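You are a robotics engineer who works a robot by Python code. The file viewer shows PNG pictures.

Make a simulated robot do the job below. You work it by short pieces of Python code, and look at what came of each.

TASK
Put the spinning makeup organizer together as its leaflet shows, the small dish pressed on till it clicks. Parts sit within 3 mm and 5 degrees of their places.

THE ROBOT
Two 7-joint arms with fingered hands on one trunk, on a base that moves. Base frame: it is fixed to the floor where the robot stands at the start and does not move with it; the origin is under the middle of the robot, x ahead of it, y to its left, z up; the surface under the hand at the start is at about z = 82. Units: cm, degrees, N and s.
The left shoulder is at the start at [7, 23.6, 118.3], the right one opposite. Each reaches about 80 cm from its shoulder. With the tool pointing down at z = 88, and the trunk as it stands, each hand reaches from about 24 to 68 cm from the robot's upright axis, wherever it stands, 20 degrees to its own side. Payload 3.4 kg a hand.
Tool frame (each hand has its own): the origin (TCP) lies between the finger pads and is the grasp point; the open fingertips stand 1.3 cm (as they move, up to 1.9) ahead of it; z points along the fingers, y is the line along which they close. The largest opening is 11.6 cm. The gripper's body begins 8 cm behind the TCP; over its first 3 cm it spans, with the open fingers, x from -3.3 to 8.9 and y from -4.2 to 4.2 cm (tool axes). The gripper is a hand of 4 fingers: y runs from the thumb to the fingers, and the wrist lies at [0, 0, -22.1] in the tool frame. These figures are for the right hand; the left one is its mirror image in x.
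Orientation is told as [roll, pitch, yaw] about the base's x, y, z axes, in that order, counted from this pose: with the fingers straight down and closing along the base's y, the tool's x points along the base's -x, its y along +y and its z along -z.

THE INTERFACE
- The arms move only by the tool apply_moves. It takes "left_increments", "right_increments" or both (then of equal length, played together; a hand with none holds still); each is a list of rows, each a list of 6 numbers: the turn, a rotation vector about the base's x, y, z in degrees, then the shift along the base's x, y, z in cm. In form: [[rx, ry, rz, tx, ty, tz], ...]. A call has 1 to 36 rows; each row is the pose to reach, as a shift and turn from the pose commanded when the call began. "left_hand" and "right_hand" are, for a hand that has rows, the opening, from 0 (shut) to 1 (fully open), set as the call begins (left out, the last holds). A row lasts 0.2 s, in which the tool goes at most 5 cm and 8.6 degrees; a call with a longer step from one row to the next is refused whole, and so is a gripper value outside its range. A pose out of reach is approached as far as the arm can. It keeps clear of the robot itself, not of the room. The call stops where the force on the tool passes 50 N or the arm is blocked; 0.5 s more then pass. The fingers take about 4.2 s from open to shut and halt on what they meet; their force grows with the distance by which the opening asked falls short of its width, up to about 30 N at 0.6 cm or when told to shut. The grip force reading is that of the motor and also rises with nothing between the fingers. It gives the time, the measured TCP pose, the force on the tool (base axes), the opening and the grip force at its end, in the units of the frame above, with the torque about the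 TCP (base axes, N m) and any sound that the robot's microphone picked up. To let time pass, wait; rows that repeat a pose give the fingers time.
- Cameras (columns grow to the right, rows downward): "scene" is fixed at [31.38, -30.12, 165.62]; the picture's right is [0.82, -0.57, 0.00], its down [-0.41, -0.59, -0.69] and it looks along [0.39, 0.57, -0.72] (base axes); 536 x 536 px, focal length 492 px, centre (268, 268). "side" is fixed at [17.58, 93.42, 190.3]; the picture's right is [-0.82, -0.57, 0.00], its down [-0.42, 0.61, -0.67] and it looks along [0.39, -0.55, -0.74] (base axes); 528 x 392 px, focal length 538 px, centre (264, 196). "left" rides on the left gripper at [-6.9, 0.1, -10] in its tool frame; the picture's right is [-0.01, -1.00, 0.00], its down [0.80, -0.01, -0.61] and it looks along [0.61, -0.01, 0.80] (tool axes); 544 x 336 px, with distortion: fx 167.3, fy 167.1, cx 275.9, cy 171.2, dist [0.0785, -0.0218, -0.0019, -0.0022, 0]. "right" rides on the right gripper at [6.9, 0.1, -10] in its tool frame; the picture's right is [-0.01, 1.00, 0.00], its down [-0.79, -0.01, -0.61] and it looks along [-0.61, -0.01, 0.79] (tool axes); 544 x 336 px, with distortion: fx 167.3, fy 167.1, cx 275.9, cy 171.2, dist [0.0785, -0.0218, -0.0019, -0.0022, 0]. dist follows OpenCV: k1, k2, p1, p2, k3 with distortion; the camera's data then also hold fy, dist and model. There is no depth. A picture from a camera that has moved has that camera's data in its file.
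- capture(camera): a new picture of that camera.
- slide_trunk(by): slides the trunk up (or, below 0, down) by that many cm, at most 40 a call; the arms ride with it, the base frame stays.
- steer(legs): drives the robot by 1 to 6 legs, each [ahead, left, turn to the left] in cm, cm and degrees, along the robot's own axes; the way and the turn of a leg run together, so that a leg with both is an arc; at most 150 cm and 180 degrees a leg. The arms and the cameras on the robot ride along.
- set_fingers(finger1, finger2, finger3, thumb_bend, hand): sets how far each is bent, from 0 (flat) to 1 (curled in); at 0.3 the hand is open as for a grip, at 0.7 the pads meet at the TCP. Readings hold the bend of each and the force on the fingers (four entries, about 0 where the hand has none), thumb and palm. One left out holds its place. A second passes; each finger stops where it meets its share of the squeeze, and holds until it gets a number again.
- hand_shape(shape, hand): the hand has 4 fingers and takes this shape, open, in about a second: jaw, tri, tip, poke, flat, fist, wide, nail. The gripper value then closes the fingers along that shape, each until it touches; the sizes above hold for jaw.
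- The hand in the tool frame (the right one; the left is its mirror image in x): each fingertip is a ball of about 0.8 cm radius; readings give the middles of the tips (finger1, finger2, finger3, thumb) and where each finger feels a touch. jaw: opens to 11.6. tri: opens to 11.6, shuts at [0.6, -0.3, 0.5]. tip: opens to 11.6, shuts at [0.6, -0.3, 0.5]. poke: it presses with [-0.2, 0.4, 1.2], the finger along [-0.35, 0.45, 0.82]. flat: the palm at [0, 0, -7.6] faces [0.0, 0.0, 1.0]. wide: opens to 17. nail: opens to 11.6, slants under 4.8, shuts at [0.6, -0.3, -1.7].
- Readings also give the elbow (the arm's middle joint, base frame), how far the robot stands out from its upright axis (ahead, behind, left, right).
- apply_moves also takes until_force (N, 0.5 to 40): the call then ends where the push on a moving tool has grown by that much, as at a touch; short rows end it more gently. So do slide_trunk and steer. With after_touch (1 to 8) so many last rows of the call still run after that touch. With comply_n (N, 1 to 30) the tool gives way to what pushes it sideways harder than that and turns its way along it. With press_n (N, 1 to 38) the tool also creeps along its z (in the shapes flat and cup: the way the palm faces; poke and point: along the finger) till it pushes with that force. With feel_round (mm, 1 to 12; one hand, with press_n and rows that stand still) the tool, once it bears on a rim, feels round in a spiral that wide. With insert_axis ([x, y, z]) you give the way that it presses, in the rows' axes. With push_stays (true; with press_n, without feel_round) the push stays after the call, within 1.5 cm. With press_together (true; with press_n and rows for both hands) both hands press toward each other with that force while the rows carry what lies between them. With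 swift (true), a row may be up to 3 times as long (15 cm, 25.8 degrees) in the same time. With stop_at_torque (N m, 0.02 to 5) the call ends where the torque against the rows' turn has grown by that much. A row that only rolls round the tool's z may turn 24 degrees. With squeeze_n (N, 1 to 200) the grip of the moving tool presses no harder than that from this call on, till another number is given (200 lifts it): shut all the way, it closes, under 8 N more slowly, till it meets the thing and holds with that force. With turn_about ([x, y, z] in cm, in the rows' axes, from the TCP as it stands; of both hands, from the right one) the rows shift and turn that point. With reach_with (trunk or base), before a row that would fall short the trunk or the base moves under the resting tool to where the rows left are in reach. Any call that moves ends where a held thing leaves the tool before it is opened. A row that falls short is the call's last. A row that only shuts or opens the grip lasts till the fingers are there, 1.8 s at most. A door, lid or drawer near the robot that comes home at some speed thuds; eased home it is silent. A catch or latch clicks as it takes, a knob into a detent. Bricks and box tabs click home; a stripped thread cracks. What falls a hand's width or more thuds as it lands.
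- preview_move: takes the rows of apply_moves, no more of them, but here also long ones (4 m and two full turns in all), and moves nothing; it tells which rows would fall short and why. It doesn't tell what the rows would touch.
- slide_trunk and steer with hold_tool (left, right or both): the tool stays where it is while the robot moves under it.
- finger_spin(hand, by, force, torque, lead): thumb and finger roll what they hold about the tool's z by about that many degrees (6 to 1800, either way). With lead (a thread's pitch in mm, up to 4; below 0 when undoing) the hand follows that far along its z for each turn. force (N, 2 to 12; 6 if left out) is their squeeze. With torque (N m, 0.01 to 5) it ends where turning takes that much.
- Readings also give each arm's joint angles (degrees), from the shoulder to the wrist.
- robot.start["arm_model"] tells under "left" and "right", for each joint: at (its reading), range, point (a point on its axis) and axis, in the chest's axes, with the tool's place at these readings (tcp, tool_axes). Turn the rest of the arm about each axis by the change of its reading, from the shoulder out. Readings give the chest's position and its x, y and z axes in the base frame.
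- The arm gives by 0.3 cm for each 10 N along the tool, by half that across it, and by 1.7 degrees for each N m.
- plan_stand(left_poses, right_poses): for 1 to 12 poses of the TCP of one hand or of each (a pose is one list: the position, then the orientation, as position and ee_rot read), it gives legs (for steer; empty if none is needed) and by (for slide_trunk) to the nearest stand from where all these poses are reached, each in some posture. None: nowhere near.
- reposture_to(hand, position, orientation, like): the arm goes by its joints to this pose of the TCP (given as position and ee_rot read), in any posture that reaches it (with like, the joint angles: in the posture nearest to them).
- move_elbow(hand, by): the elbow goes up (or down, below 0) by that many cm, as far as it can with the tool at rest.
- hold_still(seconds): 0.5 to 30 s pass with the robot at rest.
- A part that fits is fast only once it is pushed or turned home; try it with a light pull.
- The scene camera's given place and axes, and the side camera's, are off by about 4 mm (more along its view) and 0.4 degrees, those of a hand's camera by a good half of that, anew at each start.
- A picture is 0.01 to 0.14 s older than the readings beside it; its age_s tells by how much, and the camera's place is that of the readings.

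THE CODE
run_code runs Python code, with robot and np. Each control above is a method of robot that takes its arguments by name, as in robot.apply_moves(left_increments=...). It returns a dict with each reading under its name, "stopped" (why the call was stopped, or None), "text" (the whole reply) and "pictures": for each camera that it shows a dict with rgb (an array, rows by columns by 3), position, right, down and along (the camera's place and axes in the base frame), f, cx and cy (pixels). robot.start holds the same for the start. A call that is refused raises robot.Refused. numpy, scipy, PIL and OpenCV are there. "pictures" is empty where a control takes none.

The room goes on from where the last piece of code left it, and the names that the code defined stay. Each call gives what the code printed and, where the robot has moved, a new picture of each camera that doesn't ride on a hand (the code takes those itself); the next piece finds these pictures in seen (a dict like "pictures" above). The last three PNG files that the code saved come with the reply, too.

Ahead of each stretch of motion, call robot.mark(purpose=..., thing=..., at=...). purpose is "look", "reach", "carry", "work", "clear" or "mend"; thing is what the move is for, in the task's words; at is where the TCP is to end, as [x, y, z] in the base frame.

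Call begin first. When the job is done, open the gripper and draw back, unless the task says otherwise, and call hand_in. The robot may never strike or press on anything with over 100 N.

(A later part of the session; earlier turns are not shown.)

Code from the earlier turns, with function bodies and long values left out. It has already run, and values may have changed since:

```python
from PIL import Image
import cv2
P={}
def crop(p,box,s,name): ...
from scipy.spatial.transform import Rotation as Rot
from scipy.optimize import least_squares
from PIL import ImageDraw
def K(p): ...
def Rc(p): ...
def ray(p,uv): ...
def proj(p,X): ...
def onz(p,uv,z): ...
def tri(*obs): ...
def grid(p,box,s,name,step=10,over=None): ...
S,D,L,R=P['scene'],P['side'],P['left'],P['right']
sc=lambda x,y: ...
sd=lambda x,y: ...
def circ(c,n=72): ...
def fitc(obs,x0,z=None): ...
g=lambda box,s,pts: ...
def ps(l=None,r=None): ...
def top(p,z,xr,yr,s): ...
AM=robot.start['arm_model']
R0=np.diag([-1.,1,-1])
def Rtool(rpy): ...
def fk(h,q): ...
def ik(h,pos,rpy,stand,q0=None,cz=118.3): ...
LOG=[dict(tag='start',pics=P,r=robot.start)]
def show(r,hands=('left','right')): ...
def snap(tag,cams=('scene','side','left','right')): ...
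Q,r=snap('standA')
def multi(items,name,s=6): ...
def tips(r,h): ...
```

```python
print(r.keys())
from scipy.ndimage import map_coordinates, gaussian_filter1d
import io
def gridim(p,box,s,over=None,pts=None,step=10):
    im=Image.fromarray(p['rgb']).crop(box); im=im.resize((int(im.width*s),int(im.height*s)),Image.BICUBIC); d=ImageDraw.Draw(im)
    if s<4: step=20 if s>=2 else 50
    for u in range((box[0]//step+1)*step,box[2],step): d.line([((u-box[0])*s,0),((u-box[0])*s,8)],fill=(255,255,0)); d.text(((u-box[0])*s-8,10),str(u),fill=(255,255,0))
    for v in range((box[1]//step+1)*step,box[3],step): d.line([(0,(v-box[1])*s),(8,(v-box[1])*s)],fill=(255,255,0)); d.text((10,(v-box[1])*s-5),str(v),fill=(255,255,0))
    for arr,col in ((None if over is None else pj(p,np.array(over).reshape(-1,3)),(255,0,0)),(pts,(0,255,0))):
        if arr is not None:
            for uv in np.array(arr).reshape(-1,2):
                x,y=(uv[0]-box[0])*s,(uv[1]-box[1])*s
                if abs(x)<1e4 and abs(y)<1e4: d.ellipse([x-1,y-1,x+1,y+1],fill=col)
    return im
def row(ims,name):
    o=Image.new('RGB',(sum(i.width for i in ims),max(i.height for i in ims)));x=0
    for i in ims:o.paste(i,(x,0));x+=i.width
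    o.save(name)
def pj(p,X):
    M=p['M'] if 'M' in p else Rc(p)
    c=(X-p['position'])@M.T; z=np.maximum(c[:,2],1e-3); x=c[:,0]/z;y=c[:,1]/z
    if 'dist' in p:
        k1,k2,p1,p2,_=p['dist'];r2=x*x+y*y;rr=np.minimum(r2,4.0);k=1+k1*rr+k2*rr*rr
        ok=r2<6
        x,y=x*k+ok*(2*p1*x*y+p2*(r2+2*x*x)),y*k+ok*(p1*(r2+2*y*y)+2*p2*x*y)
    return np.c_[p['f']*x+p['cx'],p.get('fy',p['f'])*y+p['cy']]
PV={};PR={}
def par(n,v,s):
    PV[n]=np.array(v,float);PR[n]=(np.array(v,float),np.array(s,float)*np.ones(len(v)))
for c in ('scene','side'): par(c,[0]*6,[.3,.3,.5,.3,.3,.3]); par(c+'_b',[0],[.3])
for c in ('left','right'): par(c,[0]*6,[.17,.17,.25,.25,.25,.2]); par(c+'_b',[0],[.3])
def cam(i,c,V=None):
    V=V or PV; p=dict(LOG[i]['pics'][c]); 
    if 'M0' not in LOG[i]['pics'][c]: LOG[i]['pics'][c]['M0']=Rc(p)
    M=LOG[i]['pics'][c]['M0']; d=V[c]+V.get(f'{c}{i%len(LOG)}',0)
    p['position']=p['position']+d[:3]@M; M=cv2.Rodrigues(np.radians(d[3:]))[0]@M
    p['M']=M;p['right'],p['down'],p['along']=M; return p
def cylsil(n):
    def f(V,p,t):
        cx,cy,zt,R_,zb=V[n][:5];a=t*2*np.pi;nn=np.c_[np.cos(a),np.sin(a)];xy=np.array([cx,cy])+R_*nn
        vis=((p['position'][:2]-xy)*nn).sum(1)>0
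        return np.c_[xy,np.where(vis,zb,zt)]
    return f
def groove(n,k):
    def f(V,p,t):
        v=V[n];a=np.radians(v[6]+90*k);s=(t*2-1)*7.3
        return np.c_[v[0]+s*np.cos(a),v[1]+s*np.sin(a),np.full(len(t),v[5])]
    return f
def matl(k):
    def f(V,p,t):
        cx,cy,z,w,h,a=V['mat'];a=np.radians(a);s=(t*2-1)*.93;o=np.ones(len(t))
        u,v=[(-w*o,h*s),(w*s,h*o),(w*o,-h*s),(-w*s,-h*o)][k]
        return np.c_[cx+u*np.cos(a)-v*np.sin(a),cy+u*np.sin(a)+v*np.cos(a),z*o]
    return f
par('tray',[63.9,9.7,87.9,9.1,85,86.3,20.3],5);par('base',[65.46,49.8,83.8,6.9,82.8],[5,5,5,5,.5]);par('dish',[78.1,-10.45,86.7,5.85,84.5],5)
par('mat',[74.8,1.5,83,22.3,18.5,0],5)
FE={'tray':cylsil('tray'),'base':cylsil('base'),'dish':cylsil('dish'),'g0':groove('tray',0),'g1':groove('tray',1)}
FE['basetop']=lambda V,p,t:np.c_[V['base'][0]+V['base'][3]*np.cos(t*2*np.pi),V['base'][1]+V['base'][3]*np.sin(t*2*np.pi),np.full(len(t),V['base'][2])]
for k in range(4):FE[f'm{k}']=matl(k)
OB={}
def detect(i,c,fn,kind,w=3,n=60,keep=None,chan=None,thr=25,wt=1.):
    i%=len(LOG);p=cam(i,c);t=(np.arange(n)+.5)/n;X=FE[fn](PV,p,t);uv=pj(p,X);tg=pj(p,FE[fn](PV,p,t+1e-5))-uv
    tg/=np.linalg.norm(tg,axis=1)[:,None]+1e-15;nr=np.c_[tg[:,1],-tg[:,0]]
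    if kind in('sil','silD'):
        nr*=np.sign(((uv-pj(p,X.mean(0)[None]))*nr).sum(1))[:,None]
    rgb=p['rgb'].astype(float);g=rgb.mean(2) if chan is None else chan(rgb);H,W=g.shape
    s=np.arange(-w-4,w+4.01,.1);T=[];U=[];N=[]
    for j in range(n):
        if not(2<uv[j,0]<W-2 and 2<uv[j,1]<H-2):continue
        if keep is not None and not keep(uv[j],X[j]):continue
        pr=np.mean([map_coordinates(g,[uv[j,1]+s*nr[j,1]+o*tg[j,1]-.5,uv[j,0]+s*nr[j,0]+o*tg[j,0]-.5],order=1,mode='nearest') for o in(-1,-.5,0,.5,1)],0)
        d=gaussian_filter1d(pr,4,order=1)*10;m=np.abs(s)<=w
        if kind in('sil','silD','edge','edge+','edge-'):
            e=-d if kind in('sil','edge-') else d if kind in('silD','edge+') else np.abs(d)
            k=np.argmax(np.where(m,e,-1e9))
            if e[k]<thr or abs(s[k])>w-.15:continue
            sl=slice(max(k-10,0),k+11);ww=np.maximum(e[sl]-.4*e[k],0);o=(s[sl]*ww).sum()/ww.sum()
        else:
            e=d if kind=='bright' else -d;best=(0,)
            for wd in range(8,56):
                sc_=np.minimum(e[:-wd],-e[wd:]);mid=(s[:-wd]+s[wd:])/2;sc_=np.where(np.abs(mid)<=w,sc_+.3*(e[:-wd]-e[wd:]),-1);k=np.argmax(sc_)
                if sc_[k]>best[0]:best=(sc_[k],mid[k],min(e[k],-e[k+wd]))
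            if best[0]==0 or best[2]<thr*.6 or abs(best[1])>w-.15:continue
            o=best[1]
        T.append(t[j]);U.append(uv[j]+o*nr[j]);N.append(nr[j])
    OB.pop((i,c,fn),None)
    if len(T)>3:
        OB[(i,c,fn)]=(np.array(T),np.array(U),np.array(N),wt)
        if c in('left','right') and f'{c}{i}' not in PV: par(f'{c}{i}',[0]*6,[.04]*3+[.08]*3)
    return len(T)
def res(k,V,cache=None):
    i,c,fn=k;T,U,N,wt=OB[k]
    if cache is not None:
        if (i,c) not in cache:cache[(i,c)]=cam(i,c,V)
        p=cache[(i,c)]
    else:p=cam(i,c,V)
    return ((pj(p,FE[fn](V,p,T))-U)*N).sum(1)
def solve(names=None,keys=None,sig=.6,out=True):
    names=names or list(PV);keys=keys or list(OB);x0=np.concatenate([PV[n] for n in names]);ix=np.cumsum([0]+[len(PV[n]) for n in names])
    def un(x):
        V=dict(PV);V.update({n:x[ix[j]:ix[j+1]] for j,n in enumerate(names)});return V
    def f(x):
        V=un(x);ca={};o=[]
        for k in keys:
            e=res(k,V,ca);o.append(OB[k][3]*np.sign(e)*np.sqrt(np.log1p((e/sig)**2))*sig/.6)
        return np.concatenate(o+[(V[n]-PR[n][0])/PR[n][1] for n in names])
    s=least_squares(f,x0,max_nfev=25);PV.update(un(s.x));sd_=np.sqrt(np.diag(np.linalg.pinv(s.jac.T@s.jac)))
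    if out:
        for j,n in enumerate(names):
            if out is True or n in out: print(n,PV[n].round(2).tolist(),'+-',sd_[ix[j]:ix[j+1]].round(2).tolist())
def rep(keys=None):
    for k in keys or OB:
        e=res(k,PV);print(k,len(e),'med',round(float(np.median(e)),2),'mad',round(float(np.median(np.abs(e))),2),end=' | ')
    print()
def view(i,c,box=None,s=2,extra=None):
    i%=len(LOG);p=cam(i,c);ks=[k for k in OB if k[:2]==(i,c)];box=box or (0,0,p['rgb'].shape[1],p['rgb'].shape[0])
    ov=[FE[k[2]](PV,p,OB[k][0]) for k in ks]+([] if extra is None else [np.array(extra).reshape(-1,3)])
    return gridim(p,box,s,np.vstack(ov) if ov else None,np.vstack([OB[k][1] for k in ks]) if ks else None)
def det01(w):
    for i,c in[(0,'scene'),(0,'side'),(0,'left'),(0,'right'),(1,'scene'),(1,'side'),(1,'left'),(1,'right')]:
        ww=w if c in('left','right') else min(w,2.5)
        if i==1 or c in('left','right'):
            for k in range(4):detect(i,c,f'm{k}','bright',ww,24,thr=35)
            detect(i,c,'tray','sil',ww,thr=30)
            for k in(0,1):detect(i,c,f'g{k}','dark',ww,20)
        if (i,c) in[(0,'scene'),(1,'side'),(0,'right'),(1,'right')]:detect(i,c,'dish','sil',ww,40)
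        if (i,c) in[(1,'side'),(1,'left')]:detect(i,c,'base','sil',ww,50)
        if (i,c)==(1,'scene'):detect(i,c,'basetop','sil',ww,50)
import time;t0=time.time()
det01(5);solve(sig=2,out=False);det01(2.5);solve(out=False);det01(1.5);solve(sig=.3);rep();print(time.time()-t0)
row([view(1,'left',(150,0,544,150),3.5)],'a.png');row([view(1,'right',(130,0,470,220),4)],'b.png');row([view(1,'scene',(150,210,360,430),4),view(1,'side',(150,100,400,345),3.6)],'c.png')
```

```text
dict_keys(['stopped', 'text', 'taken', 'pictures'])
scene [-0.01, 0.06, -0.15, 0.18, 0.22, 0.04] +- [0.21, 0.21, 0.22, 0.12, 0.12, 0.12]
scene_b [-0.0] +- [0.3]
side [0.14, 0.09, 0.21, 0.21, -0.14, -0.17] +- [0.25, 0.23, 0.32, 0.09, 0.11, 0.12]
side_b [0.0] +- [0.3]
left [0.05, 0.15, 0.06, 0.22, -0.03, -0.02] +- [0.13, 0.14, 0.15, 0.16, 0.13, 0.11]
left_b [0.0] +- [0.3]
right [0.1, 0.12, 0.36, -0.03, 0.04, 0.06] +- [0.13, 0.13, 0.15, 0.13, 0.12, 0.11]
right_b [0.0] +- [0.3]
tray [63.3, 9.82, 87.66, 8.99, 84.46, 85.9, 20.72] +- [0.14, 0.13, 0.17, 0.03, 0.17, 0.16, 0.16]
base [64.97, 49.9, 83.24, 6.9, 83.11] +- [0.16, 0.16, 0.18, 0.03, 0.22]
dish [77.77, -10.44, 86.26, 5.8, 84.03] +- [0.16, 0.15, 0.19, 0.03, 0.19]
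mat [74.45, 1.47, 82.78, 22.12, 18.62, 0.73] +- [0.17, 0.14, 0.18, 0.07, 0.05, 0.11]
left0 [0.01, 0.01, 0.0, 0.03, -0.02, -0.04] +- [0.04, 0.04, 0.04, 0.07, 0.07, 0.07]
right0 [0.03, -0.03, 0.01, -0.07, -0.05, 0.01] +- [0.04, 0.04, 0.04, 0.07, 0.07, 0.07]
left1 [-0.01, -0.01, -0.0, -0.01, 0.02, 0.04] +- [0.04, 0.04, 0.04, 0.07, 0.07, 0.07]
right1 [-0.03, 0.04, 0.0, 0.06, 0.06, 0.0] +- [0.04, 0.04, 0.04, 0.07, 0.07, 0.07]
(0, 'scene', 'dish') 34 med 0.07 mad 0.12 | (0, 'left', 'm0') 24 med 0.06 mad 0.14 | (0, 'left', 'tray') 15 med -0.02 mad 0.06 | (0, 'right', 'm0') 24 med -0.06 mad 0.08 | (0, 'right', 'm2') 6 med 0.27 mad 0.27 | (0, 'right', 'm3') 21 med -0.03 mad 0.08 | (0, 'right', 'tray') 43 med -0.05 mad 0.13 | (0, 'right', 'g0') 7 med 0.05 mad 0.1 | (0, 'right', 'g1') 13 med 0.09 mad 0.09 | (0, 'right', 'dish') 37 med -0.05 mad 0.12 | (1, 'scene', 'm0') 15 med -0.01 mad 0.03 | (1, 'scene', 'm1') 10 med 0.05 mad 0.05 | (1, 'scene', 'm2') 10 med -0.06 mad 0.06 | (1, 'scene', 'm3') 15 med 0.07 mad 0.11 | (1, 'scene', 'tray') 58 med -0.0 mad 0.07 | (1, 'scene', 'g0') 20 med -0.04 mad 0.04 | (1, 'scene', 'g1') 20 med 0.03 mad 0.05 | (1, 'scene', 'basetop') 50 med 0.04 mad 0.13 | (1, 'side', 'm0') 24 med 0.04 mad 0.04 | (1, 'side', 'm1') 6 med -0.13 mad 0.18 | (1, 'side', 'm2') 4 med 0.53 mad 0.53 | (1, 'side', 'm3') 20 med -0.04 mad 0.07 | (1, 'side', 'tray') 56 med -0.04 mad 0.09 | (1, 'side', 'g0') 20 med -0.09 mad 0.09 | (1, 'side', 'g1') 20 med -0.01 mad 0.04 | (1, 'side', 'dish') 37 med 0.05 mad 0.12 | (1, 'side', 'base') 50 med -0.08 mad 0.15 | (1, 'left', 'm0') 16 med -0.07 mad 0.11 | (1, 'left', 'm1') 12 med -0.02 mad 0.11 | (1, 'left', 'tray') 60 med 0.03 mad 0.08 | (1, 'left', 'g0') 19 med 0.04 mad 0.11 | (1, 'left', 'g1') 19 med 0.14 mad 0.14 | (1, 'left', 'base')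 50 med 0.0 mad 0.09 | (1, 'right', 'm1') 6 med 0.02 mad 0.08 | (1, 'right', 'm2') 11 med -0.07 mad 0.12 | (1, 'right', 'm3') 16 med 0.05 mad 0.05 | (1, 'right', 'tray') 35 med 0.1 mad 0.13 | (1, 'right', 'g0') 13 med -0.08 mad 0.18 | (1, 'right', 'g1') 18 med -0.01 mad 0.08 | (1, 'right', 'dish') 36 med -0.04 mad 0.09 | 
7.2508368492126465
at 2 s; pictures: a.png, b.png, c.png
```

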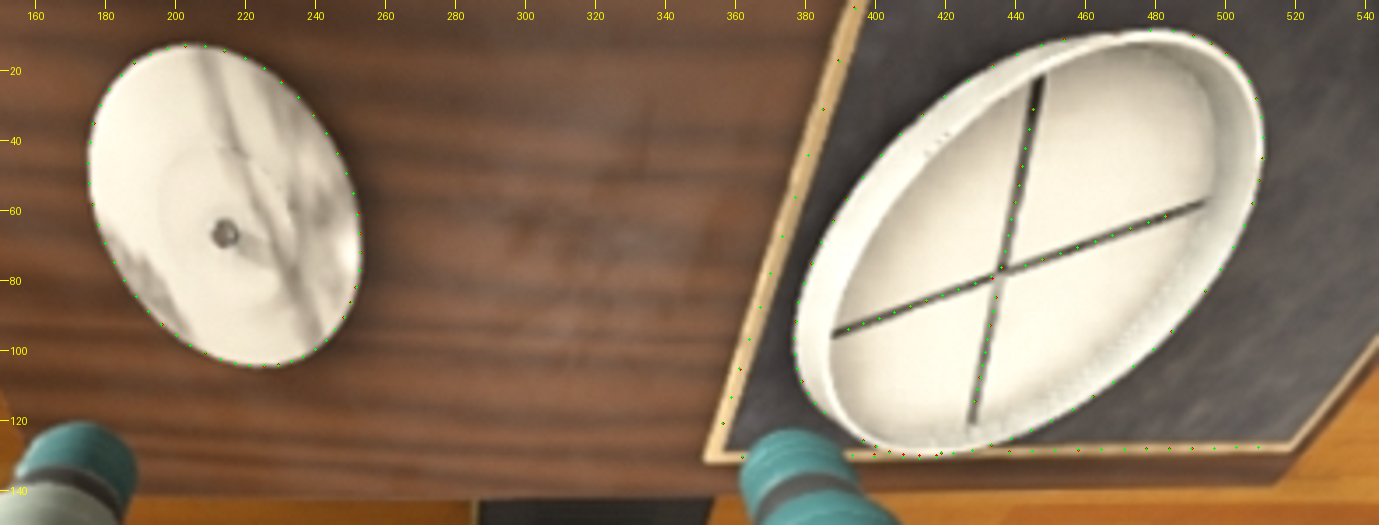

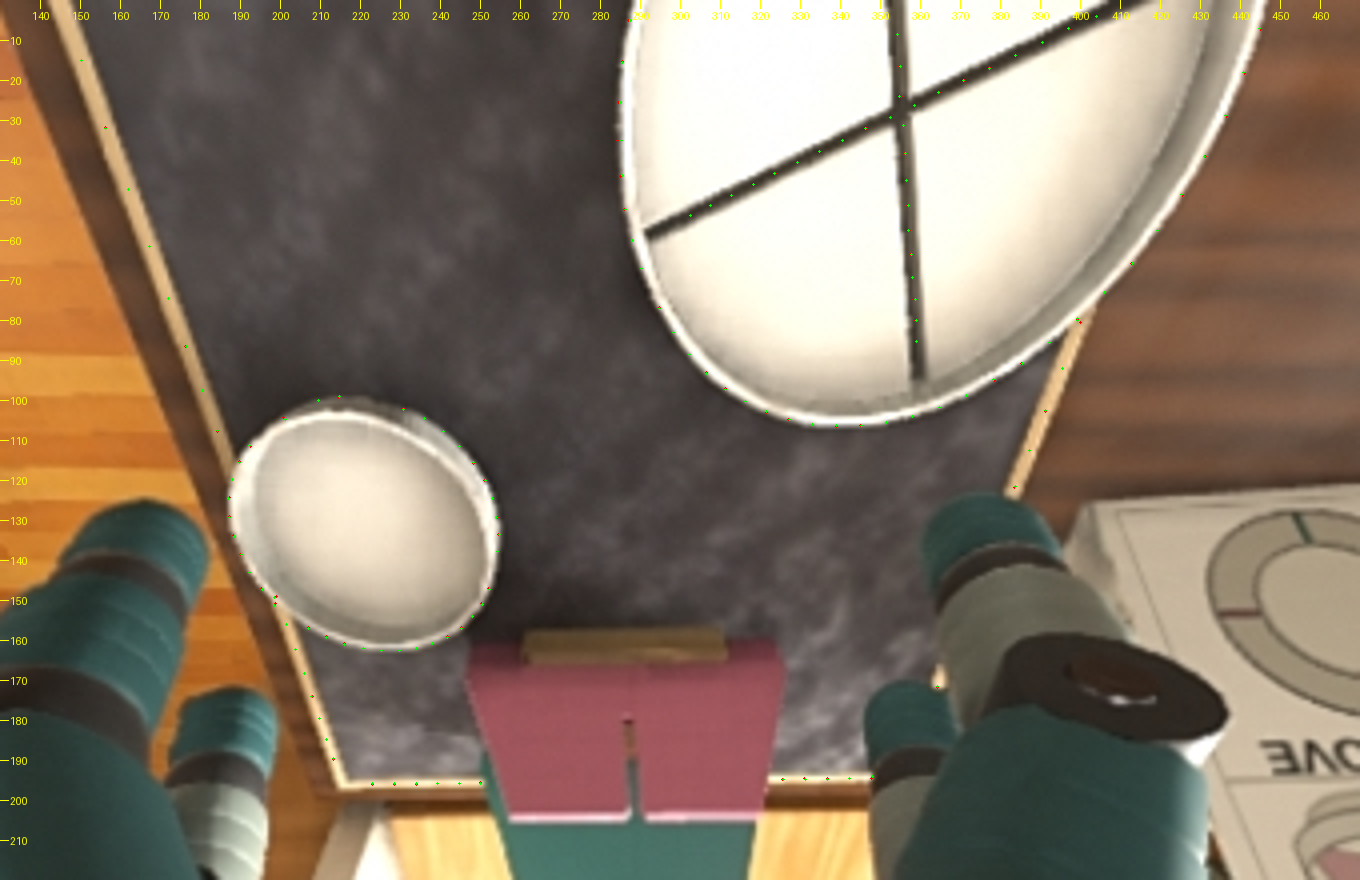

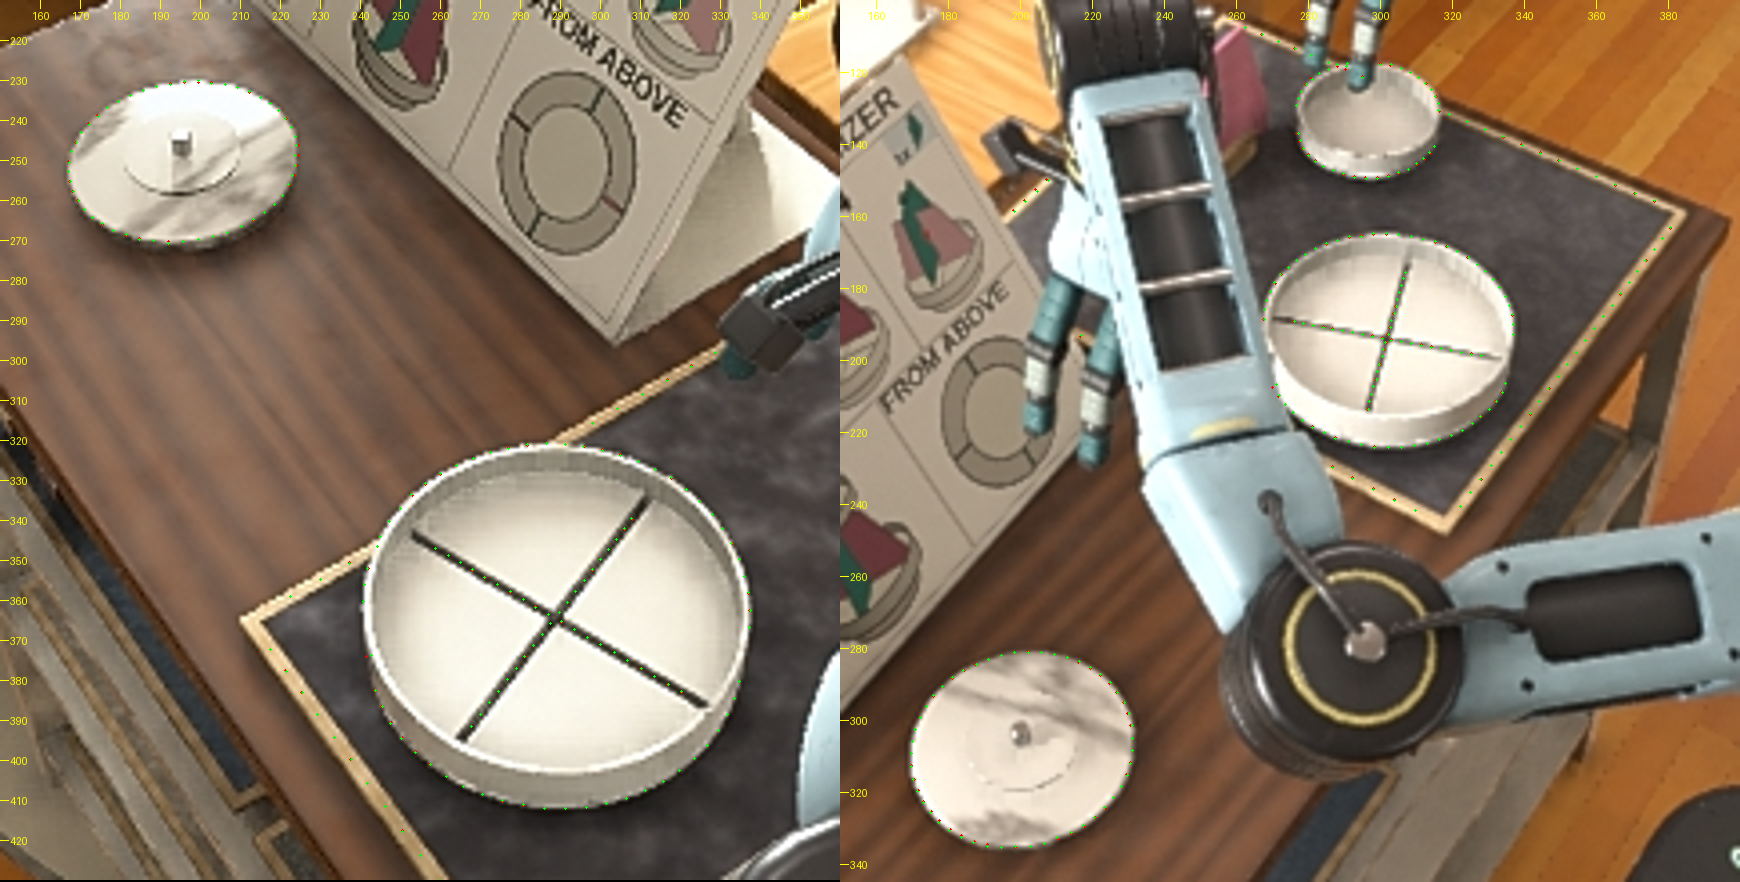

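```python
for c in ('scene','side','left','right'): PV.pop(c+'_b');PR.pop(c+'_b')
from scipy.interpolate import PchipInterpolator, BSpline
ST={'left':(np.array([62.73,38.81,111.07]),np.array([-0.1,0.15,-0.1])),'right':(np.array([70.95,-0.53,105.15]),np.array([-0.1,0.15,0.]))}
LAST=None
def upd(r):
    global LAST; LAST=r
    for h in ST: ST[h]=(np.array(r[h+'_position'],float),np.array(r[h+'_ee_rot'],float))
    return r
def ease(n):
    u=np.arange(1,n+1)/n; return 0.5-0.5*np.cos(np.pi*u)
def rows(h,pos,rpy=None,n=10,via=(),rw=(0,1)):
    p0,o0=ST[h];pts=np.array([p0,*via,pos],float);k=min(2,len(pts)-1)
    kn=np.r_[[0]*k,np.linspace(0,1,len(pts)-k+1),[1]*k];c=BSpline(kn,pts,k)(np.linspace(0,1,400))
    L_=np.r_[0,np.cumsum(np.linalg.norm(np.diff(c,axis=0),axis=1)+1e-9)];s=ease(n)
    P_=np.array([np.interp(s*L_[-1],L_,c[:,j]) for j in range(3)]).T-p0
    rv=np.zeros(3) if rpy is None else Rot.from_matrix(Rtool(rpy)@Rtool(o0).T).as_rotvec(degrees=True)
    u=np.clip((np.arange(1,n+1)/n-rw[0])/(rw[1]-rw[0]),0,1);sr=.5-.5*np.cos(np.pi*u)
    return np.c_[sr[:,None]*rv,P_].tolist()
def mv(**kw):
    r=upd(robot.apply_moves(**kw));show(r,[h for h in ST if h+'_increments' in kw]);return r
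def snap(tag,cams=('scene','side','left','right')):
    pics={c:robot.capture(camera=c)['pictures'][c] for c in cams}
    LOG.append(dict(tag=tag,pics=pics,r=LAST)); print('snap',len(LOG)-1); return len(LOG)-1
l=rows('left',[63.3,9.82+8.64,92],[0,0,0],18,via=[[63.3,18.5,101]]);rr=rows('right',[63.3,9.82-8.64,92],[0,0,0],18,via=[[63.3,1.2,99]])
print(robot.preview_move(left_increments=l,right_increments=rr)['text'])
```

```text
every row is in reach
left fingertips at the last pose, as now bent (base frame): [[64.8, 24.9, 91.6], [61.0, 24.9, 91.6], [61.0, 11.7, 91.6], [64.8, 11.7, 91.6]]
right fingertips at the last pose, as now bent (base frame): [[61.1, 7.6, 91.5], [64.9, 7.6, 91.5], [64.9, -5.6, 91.5], [61.1, -5.6, 91.5]]
at 2 s; pictures: scene, side
```

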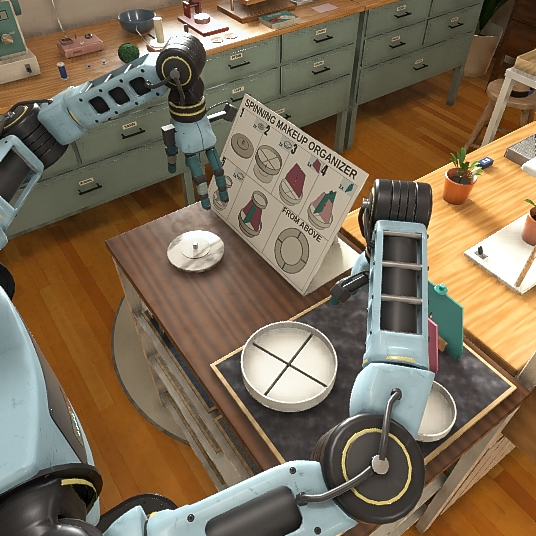

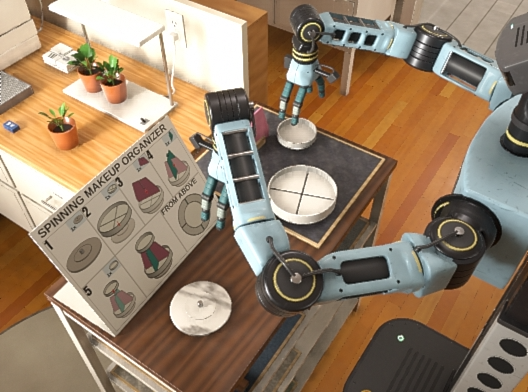

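```python
robot.mark(purpose='reach',thing='large tray of the organizer',at=[63.3,1.2,87.7])
r=mv(left_increments=l,right_increments=rr,left_hand=0.16,right_hand=0.16);print(r['text'])
i=snap('above tray')
row([view(i,'left',s=2,extra=circ(PV['tray']))],'a.png');row([view(i,'right',s=2,extra=circ(PV['tray']))],'b.png')
```

```text
t 6.9 stopped None base [14.65, 9.85, -0.0] {}
  left position=[62.89, 18.27, 92.31] ee_rot=[-0.1, 0.1, -0.2] force=[-0.1, 0.4, -0.5] torque=[-0.03, -0.01, 0.01] width=1.88 finger_force=0.0
  right position=[62.86, 0.96, 92.11] ee_rot=[0.0, 0.1, -0.1] force=[0.0, 0.7, 0.6] torque=[0.01, 0.01, -0.01] width=1.86 finger_force=0.0
time_s: 6.9
left_position: [62.89, 18.27, 92.31]
left_ee_rot: [-0.1, 0.1, -0.2]
left_force: [-0.1, 0.4, -0.5]
left_torque: [-0.03, -0.01, 0.01]
left_width: 1.88
left_finger_force: 0.0
left_shape: jaw
left_bend: [0.64, 0.64, 0.64, 0.63]
left_finger forces: [0.0, 0.0, 0.1, 0.1, 0.1, 0.0]
left_fingertips: [[-1.95, 1.75, 0.42], [1.85, 1.67, 0.41], [1.95, -1.63, 0.37], [-1.9, -1.63, 0.37]]
left_joint angles: [84.6, 29.7, -89.9, 93.8, -94.9, 87.6, -25.7]
left_elbow: [46.92, 44.29, 115.73]
right_position: [62.86, 0.96, 92.11]
right_ee_rot: [0.0, 0.1, -0.1]
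right_force: [0.0, 0.7, 0.6]
right_torque: [0.01, 0.01, -0.01]
right_width: 1.86
right_finger_force: 0.0
right_shape: jaw
right_bend: [0.64, 0.64, 0.64, 0.63]
right_finger forces: [0.1, 0.0, 0.1, 0.0, 0.0, 0.0]
right_fingertips: [[1.95, 1.76, 0.49], [-1.89, 1.7, 0.45], [-1.91, -1.71, 0.52], [1.94, -1.69, 0.51]]
right_joint angles: [76.0, 29.2, -79.5, 94.0, -102.0, 94.3, 153.2]
right_elbow: [46.37, -24.97, 112.48]
left joints allow a turn about the tool's z of: [140.0, -200.0]
right joints allow a turn about the tool's z of: [20.0, -320.0]
trunk travel left (down, up): [-69.0, 25.0]
robot x, y, heading: [14.65, 9.85, -0.0]
stands out: [57.7, 26.3, 40.8, 41.2]
chest position: [15.14, 9.72, 118.28]
chest axes: [[1.0, -0.0014, -0.0032], [0.0014, 1.0, 0.0], [0.0032, 0.0, 1.0]]
snap 2
at 7 s; pictures: scene, side, a.png, b.png
```

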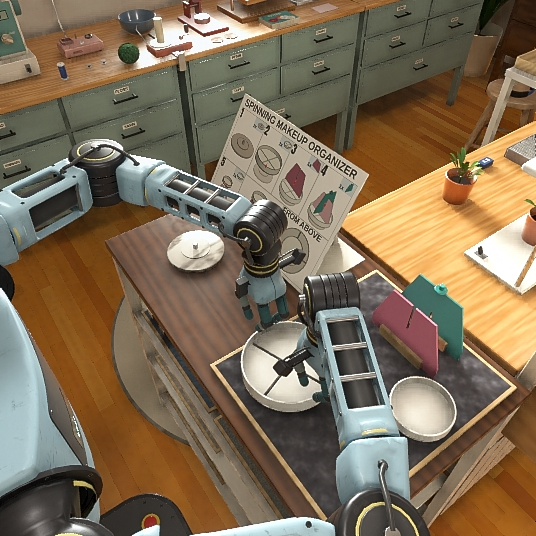

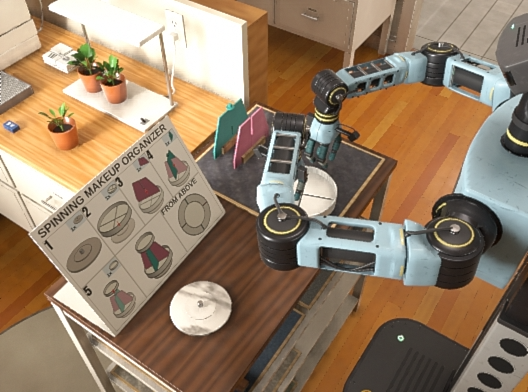

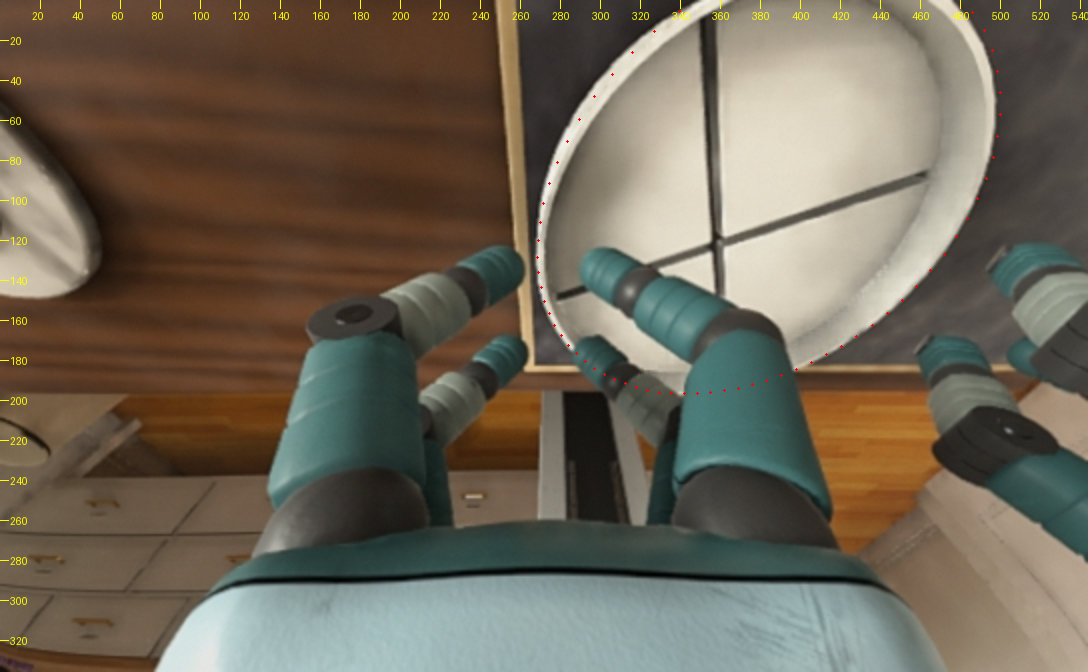

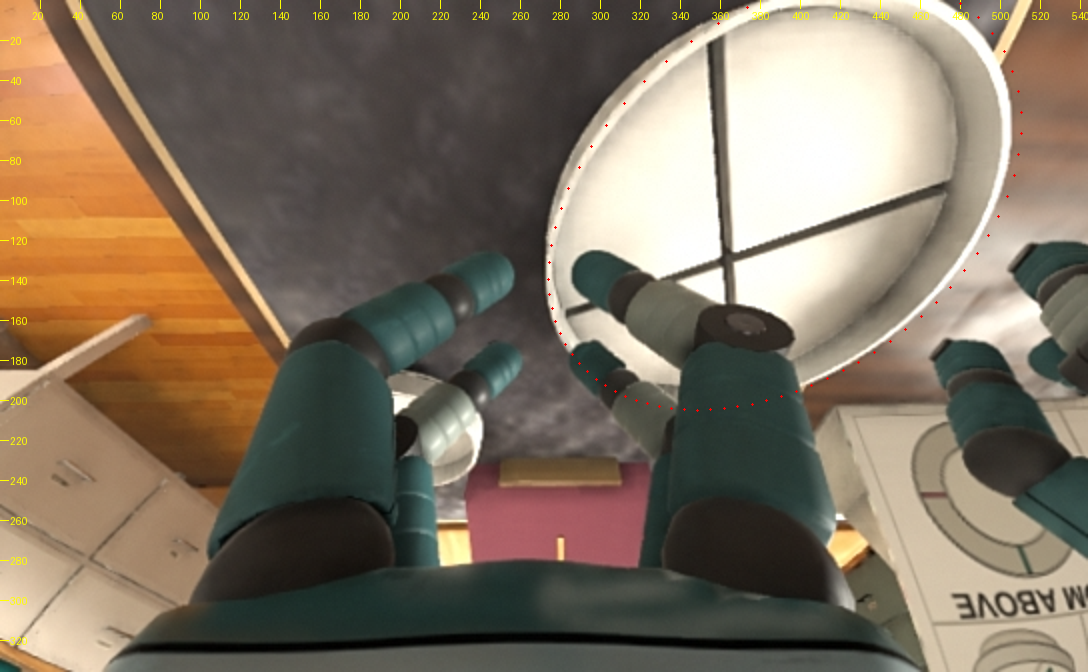

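```python
def notfinger(i,c):
    rgb=LOG[i]['pics'][c]['rgb'].astype(int);m=((rgb[...,1]-rgb[...,0])>12).astype(np.uint8);m=cv2.dilate(m,np.ones((9,9)))
    return lambda uv,X: not m[int(uv[1]),int(uv[0])]
def det2(i,w):
    for c in('left','right'):
        kf=notfinger(i,c)
        for k in range(4):detect(i,c,f'm{k}','bright',w,24,thr=35,keep=lambda uv,X:kf(uv,X) and np.linalg.norm(X-cam(i,c)['position'])>27)
        detect(i,c,'tray','sil',w,70,keep=kf,thr=30)
        for k in(0,1):detect(i,c,f'g{k}','dark',w,20,keep=kf,wt=.5)
for c in('left','right'):PR[c+'1']=(np.zeros(6),np.array([.15]*3+[.15]*3))
det2(2,7);solve(sig=2,out=False);det2(2,2);solve(sig=.3);rep([k for k in OB if k[0]==2])
MN={}
for h in('left','right'):
    p=LOG[2]['pics'][h];Rt=Rtool(LAST[h+'_ee_rot']);MN[h]=(Rt.T@(p['position']-LAST[h+'_position']),Rc(p)@Rt);print(MN[h][0].round(2),MN[h][1].round(3))
    print(LOG[1]['pics'][h]['position'])
def tool2w(h,p,X,V=None):
    V=V or PV;d=V[h];c=((np.array(X,float).reshape(-1,3)-MN[h][0])@MN[h][1].T-d[:3])@cv2.Rodrigues(np.radians(d[3:]))[0].T
    return p['position']+c@p['M']
def ballsil(p,C,rad=.8,n=24):
    o=[]
    for c in C:
        v=c-p['position'];v/=np.linalg.norm(v);a=np.cross(v,[0.3,0.5,1]);a/=np.linalg.norm(a);b=np.cross(v,a);t=np.linspace(0,2*np.pi,n,endpoint=False)
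        o.append(c+rad*(np.outer(np.cos(t),a)+np.outer(np.sin(t),b)))
    return np.vstack(o)
ims=[]
for h in('left','right'):
    p=cam(2,h);ims.append(view(2,h,(230,110,330,200),8,ballsil(p,tool2w(h,p,[[sx*1.9,sy*1.72,.46] for sx in(1,-1) for sy in(1,-1)]))))
row(ims,'a.png')
row([view(2,'scene',(360,265,480,390),9)],'b.png');row([view(2,'side',(205,90,285,175),12)],'c.png')
```

```text
scene [-0.05, 0.06, -0.28, 0.2, 0.19, -0.06] +- [0.21, 0.21, 0.21, 0.12, 0.12, 0.12]
side [0.09, 0.13, 0.09, 0.19, -0.18, -0.26] +- [0.25, 0.23, 0.31, 0.09, 0.11, 0.13]
left [0.15, 0.07, -0.0, 0.32, 0.08, -0.04] +- [0.12, 0.13, 0.14, 0.14, 0.14, 0.11]
right [0.17, 0.07, 0.25, -0.12, 0.12, 0.0] +- [0.12, 0.13, 0.14, 0.12, 0.1, 0.11]
tray [63.25, 9.78, 87.6, 9.0, 84.44, 85.87, 20.58] +- [0.13, 0.12, 0.15, 0.02, 0.15, 0.15, 0.16]
base [64.99, 49.91, 83.22, 6.91, 83.09] +- [0.16, 0.15, 0.17, 0.03, 0.21]
dish [77.7, -10.54, 86.23, 5.8, 84.01] +- [0.15, 0.13, 0.17, 0.03, 0.17]
mat [74.38, 1.4, 82.76, 22.13, 18.64, 0.62] +- [0.15, 0.13, 0.15, 0.06, 0.04, 0.11]
left0 [0.0, 0.03, 0.02, 0.09, 0.02, -0.05] +- [0.04, 0.04, 0.04, 0.07, 0.07, 0.07]
right0 [-0.0, -0.03, 0.03, -0.04, 0.05, 0.03] +- [0.04, 0.04, 0.03, 0.07, 0.06, 0.07]
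left1 [-0.05, 0.01, 0.0, 0.01, 0.03, 0.02] +- [0.08, 0.08, 0.08, 0.12, 0.11, 0.1]
right1 [-0.16, 0.09, 0.08, 0.06, 0.06, -0.01] +- [0.07, 0.07, 0.05, 0.11, 0.1, 0.1]
left2 [0.01, -0.03, -0.02, -0.06, -0.02, 0.04] +- [0.04, 0.04, 0.04, 0.07, 0.07, 0.08]
right2 [0.02, 0.02, -0.03, 0.01, -0.05, -0.02] +- [0.03, 0.04, 0.03, 0.07, 0.07, 0.07]
(2, 'left', 'm0') 5 med -0.41 mad 0.41 | (2, 'left', 'tray') 41 med -0.03 mad 0.11 | (2, 'left', 'g0') 13 med 0.3 mad 0.3 | (2, 'left', 'g1') 14 med 0.12 mad 0.12 | (2, 'right', 'm3') 6 med 0.05 mad 0.07 | (2, 'right', 'tray') 41 med 0.05 mad 0.1 | (2, 'right', 'g0') 14 med -0.26 mad 0.26 | (2, 'right', 'g1') 14 med 0.03 mad 0.05 | 
[ -6.92   0.05 -10.01] [[-0.011 -1.    -0.001]
 [ 0.795 -0.008 -0.607]
 [ 0.606 -0.007  0.795]]
[ 69.51  38.84 121.14]
[ 6.93 -0.   -9.85] [[-0.009  1.     0.   ]
 [-0.795 -0.007 -0.607]
 [-0.607 -0.006  0.795]]
[ 63.86  -0.29 115.  ]
at 7 s; pictures: a.png, b.png, c.png
```

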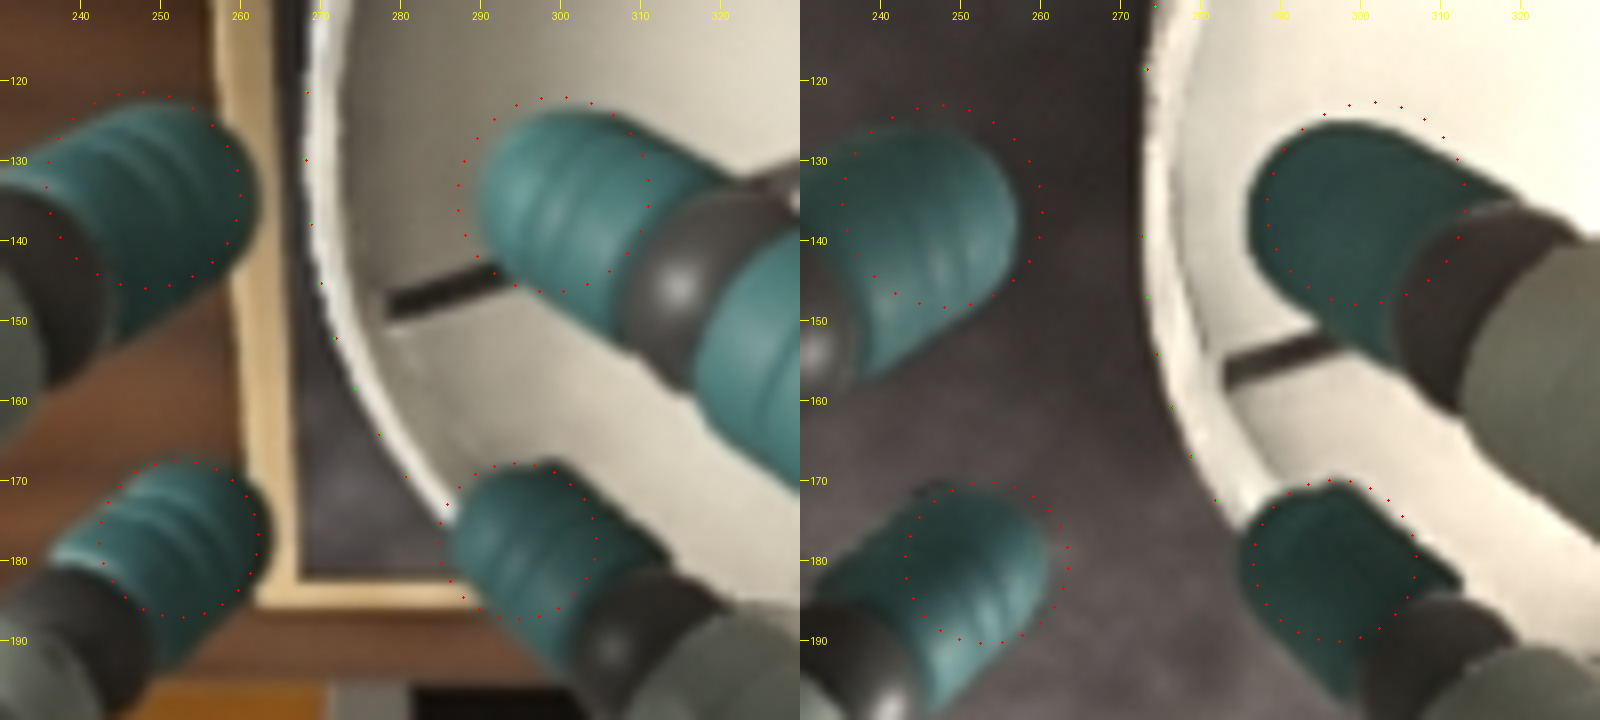

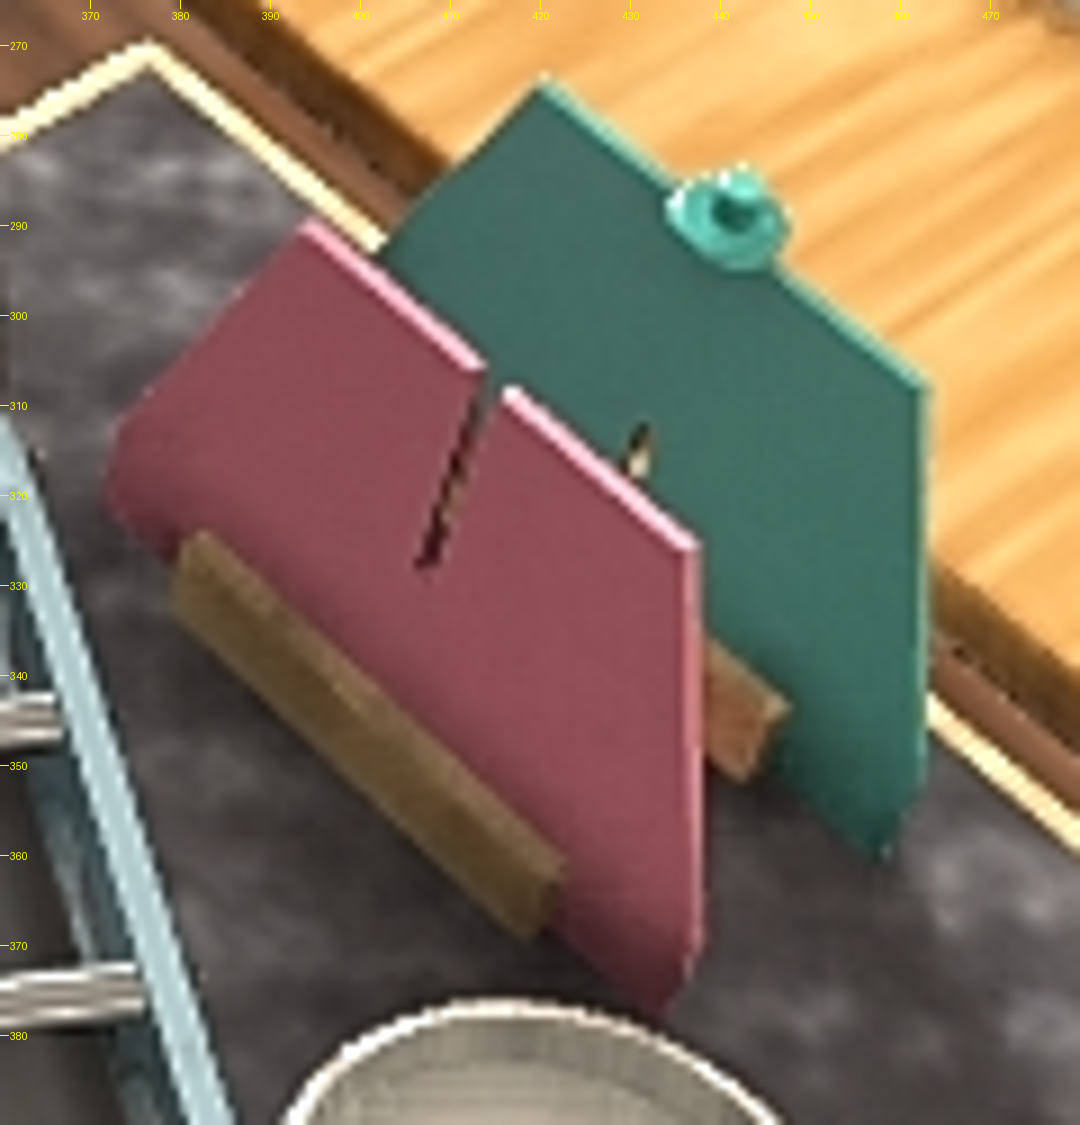

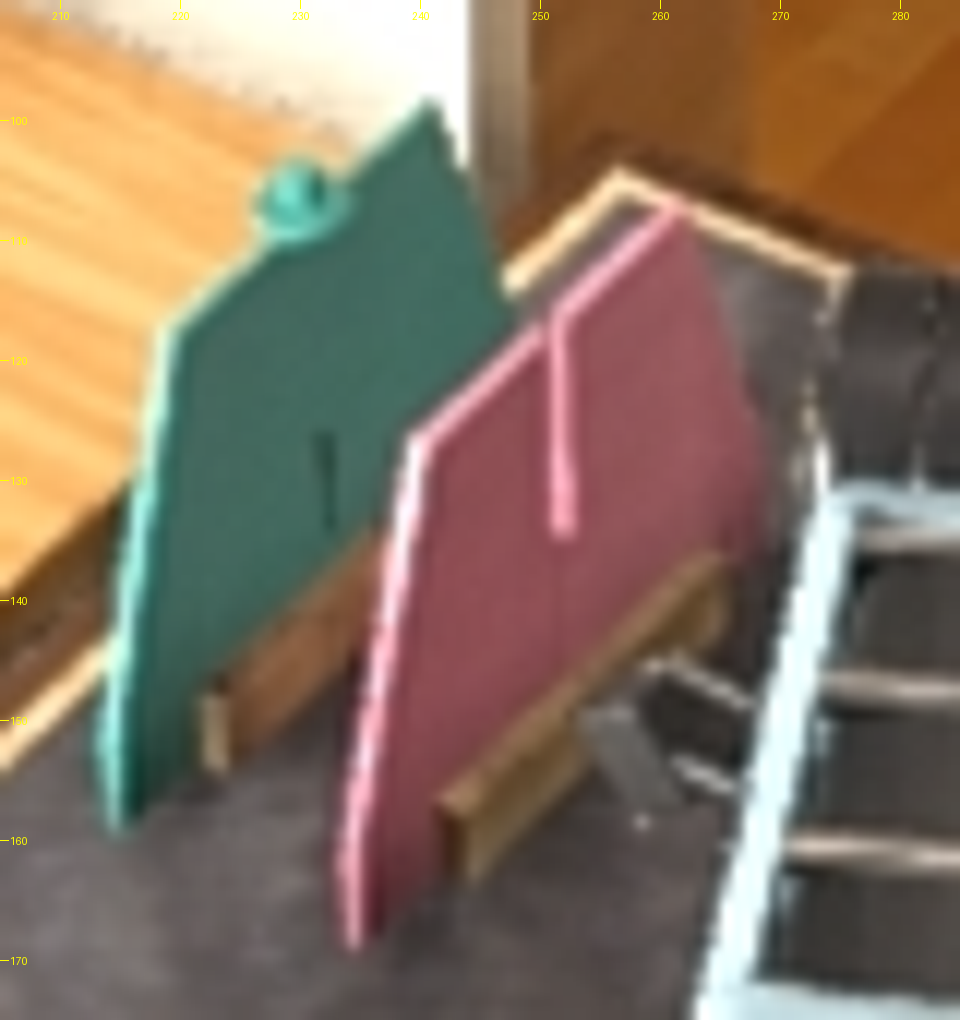

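```python
MN['left']=(np.array([-6.9,.07,-10.]),Rc(dict(right=[-.01,-1,0],down=[.795,-.008,-.607],along=[.607,-.006,.795])))
MN['right']=(np.array([6.9,.07,-10.]),Rc(dict(right=[-.01,1,0],down=[-.795,-.008,-.607],along=[-.607,-.006,.795])))
par('tiprad',[.78],.05)
def tipfe(h,pn,sx,sy,a0,a1):
    def f(V,p,t):
        y,z=V[pn];c=tool2w(h,p,[sx*1.9,sy*y,z],V)[0];v=c-p['position'];v/=np.linalg.norm(v)
        a=p['right']-v*(v@p['right']);a/=np.linalg.norm(a);b=np.cross(v,a)
        side=np.sign((c-p['position'])@p['right']);an=np.radians(a0+(a1-a0)*t)
        return c+V['tiprad'][0]*(np.outer(-side*np.cos(an),a)-np.outer(np.sin(an),b))
    return f
teal=lambda rgb:300*(rgb[...,1]-rgb[...,0])/(rgb[...,1]+rgb[...,0]+20)
def dettips(i,h,yz,arc,w):
    pn=f'tp{h}{i}'
    if pn not in PV:par(pn,yz,.04)
    for sx in(1,-1):
        for sy in(1,-1):
            fn=f'{pn}_{sx}{sy}';FE[fn]=tipfe(h,pn,sx,sy,*arc);detect(i,h,fn,'edge',w,8,thr=10)
for w in(4,2):
    for h in('left','right'):
        dettips(0,h,[6.61,.51],(10,110),w);dettips(2,h,[1.72,.46],(-35,80),w)
    solve(sig=1.5 if w==4 else .3,out=w==2)
rep([k for k in OB if k[2].startswith('tp')])
row([view(2,h,(230,110,330,200),8) for h in('left','right')],'a.png')
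print(robot.preview_move(left_increments=[[0]*6],right_increments=[[0]*6])['text'])
for h in ST: print(h,tool2w(h,cam(2,h),[0,0,0]),ST[h])
```

```text
scene [-0.17, 0.09, -0.22, 0.2, 0.21, -0.11] +- [0.19, 0.2, 0.15, 0.12, 0.11, 0.1]
side [0.08, 0.21, -0.01, 0.23, -0.19, -0.3] +- [0.24, 0.22, 0.27, 0.09, 0.1, 0.11]
left [0.05, 0.06, 0.1, 0.39, 0.14, -0.08] +- [0.04, 0.05, 0.07, 0.13, 0.12, 0.1]
right [0.3, -0.13, 0.24, -0.07, 0.13, -0.05] +- [0.02, 0.04, 0.05, 0.11, 0.09, 0.08]
tray [63.13, 9.9, 87.51, 9.01, 84.35, 85.77, 20.54] +- [0.04, 0.03, 0.07, 0.02, 0.08, 0.07, 0.14]
base [64.9, 50.04, 83.14, 6.92, 83.03] +- [0.08, 0.09, 0.11, 0.02, 0.17]
dish [77.57, -10.43, 86.13, 5.8, 83.91] +- [0.08, 0.05, 0.1, 0.03, 0.11]
mat [74.25, 1.51, 82.67, 22.13, 18.64, 0.56] +- [0.07, 0.04, 0.08, 0.05, 0.04, 0.09]
left0 [0.0, 0.03, 0.02, 0.09, 0.02, -0.04] +- [0.04, 0.04, 0.04, 0.07, 0.07, 0.07]
right0 [-0.0, -0.02, 0.04, -0.04, 0.06, 0.02] +- [0.04, 0.04, 0.03, 0.07, 0.06, 0.07]
left1 [-0.06, 0.02, -0.01, -0.01, 0.01, 0.04] +- [0.08, 0.08, 0.08, 0.12, 0.11, 0.1]
right1 [-0.17, 0.11, 0.09, 0.04, 0.06, -0.01] +- [0.07, 0.06, 0.05, 0.11, 0.1, 0.09]
left2 [0.0, -0.01, -0.0, -0.04, -0.01, 0.03] +- [0.03, 0.04, 0.04, 0.07, 0.07, 0.08]
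right2 [0.02, 0.04, -0.03, 0.03, -0.04, -0.03] +- [0.03, 0.03, 0.03, 0.07, 0.07, 0.07]
tiprad [0.77] +- [0.02]
tpleft0 [6.61, 0.5] +- [0.03, 0.03]
tpleft2 [1.68, 0.47] +- [0.02, 0.04]
tpright0 [6.65, 0.49] +- [0.03, 0.03]
tpright2 [1.72, 0.47] +- [0.02, 0.03]
(0, 'left', 'tpleft0_11') 7 med 0.04 mad 0.14 | (0, 'left', 'tpleft0_1-1') 4 med -0.17 mad 0.26 | (0, 'left', 'tpleft0_-11') 6 med -0.99 mad 0.99 | (2, 'left', 'tpleft2_11') 7 med 0.1 mad 0.1 | (2, 'left', 'tpleft2_1-1') 5 med -0.14 mad 0.14 | (2, 'left', 'tpleft2_-11') 7 med 0.3 mad 0.68 | (0, 'right', 'tpright0_11') 8 med 0.15 mad 0.15 | (0, 'right', 'tpright0_1-1') 8 med -0.3 mad 0.3 | (0, 'right', 'tpright0_-11') 8 med -0.08 mad 0.08 | (0, 'right', 'tpright0_-1-1') 6 med 0.16 mad 0.16 | (2, 'right', 'tpright2_11') 8 med 0.03 mad 0.12 | (2, 'right', 'tpright2_1-1') 6 med 0.0 mad 0.07 | (2, 'right', 'tpright2_-11') 8 med 0.01 mad 0.19 | 
every row is in reach
left fingertips at the last pose, as now bent (base frame): [[64.8, 20.0, 91.7], [61.0, 20.0, 91.7], [61.0, 16.6, 91.7], [64.8, 16.6, 91.7]]
right fingertips at the last pose, as now bent (base frame): [[61.1, 2.7, 91.5], [64.9, 2.7, 91.5], [64.9, -0.7, 91.5], [61.1, -0.7, 91.5]]
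left [[62.93765058 18.22888409 92.30957661]] (array([62.89, 18.27, 92.31]), array([-0.1,  0.1, -0.2]))
right [[62.85204097  0.91828059 92.00568689]] (array([62.86,  0.96, 92.11]), array([ 0. ,  0.1, -0.1]))
at 7 s; pictures: scene, side, a.png
```

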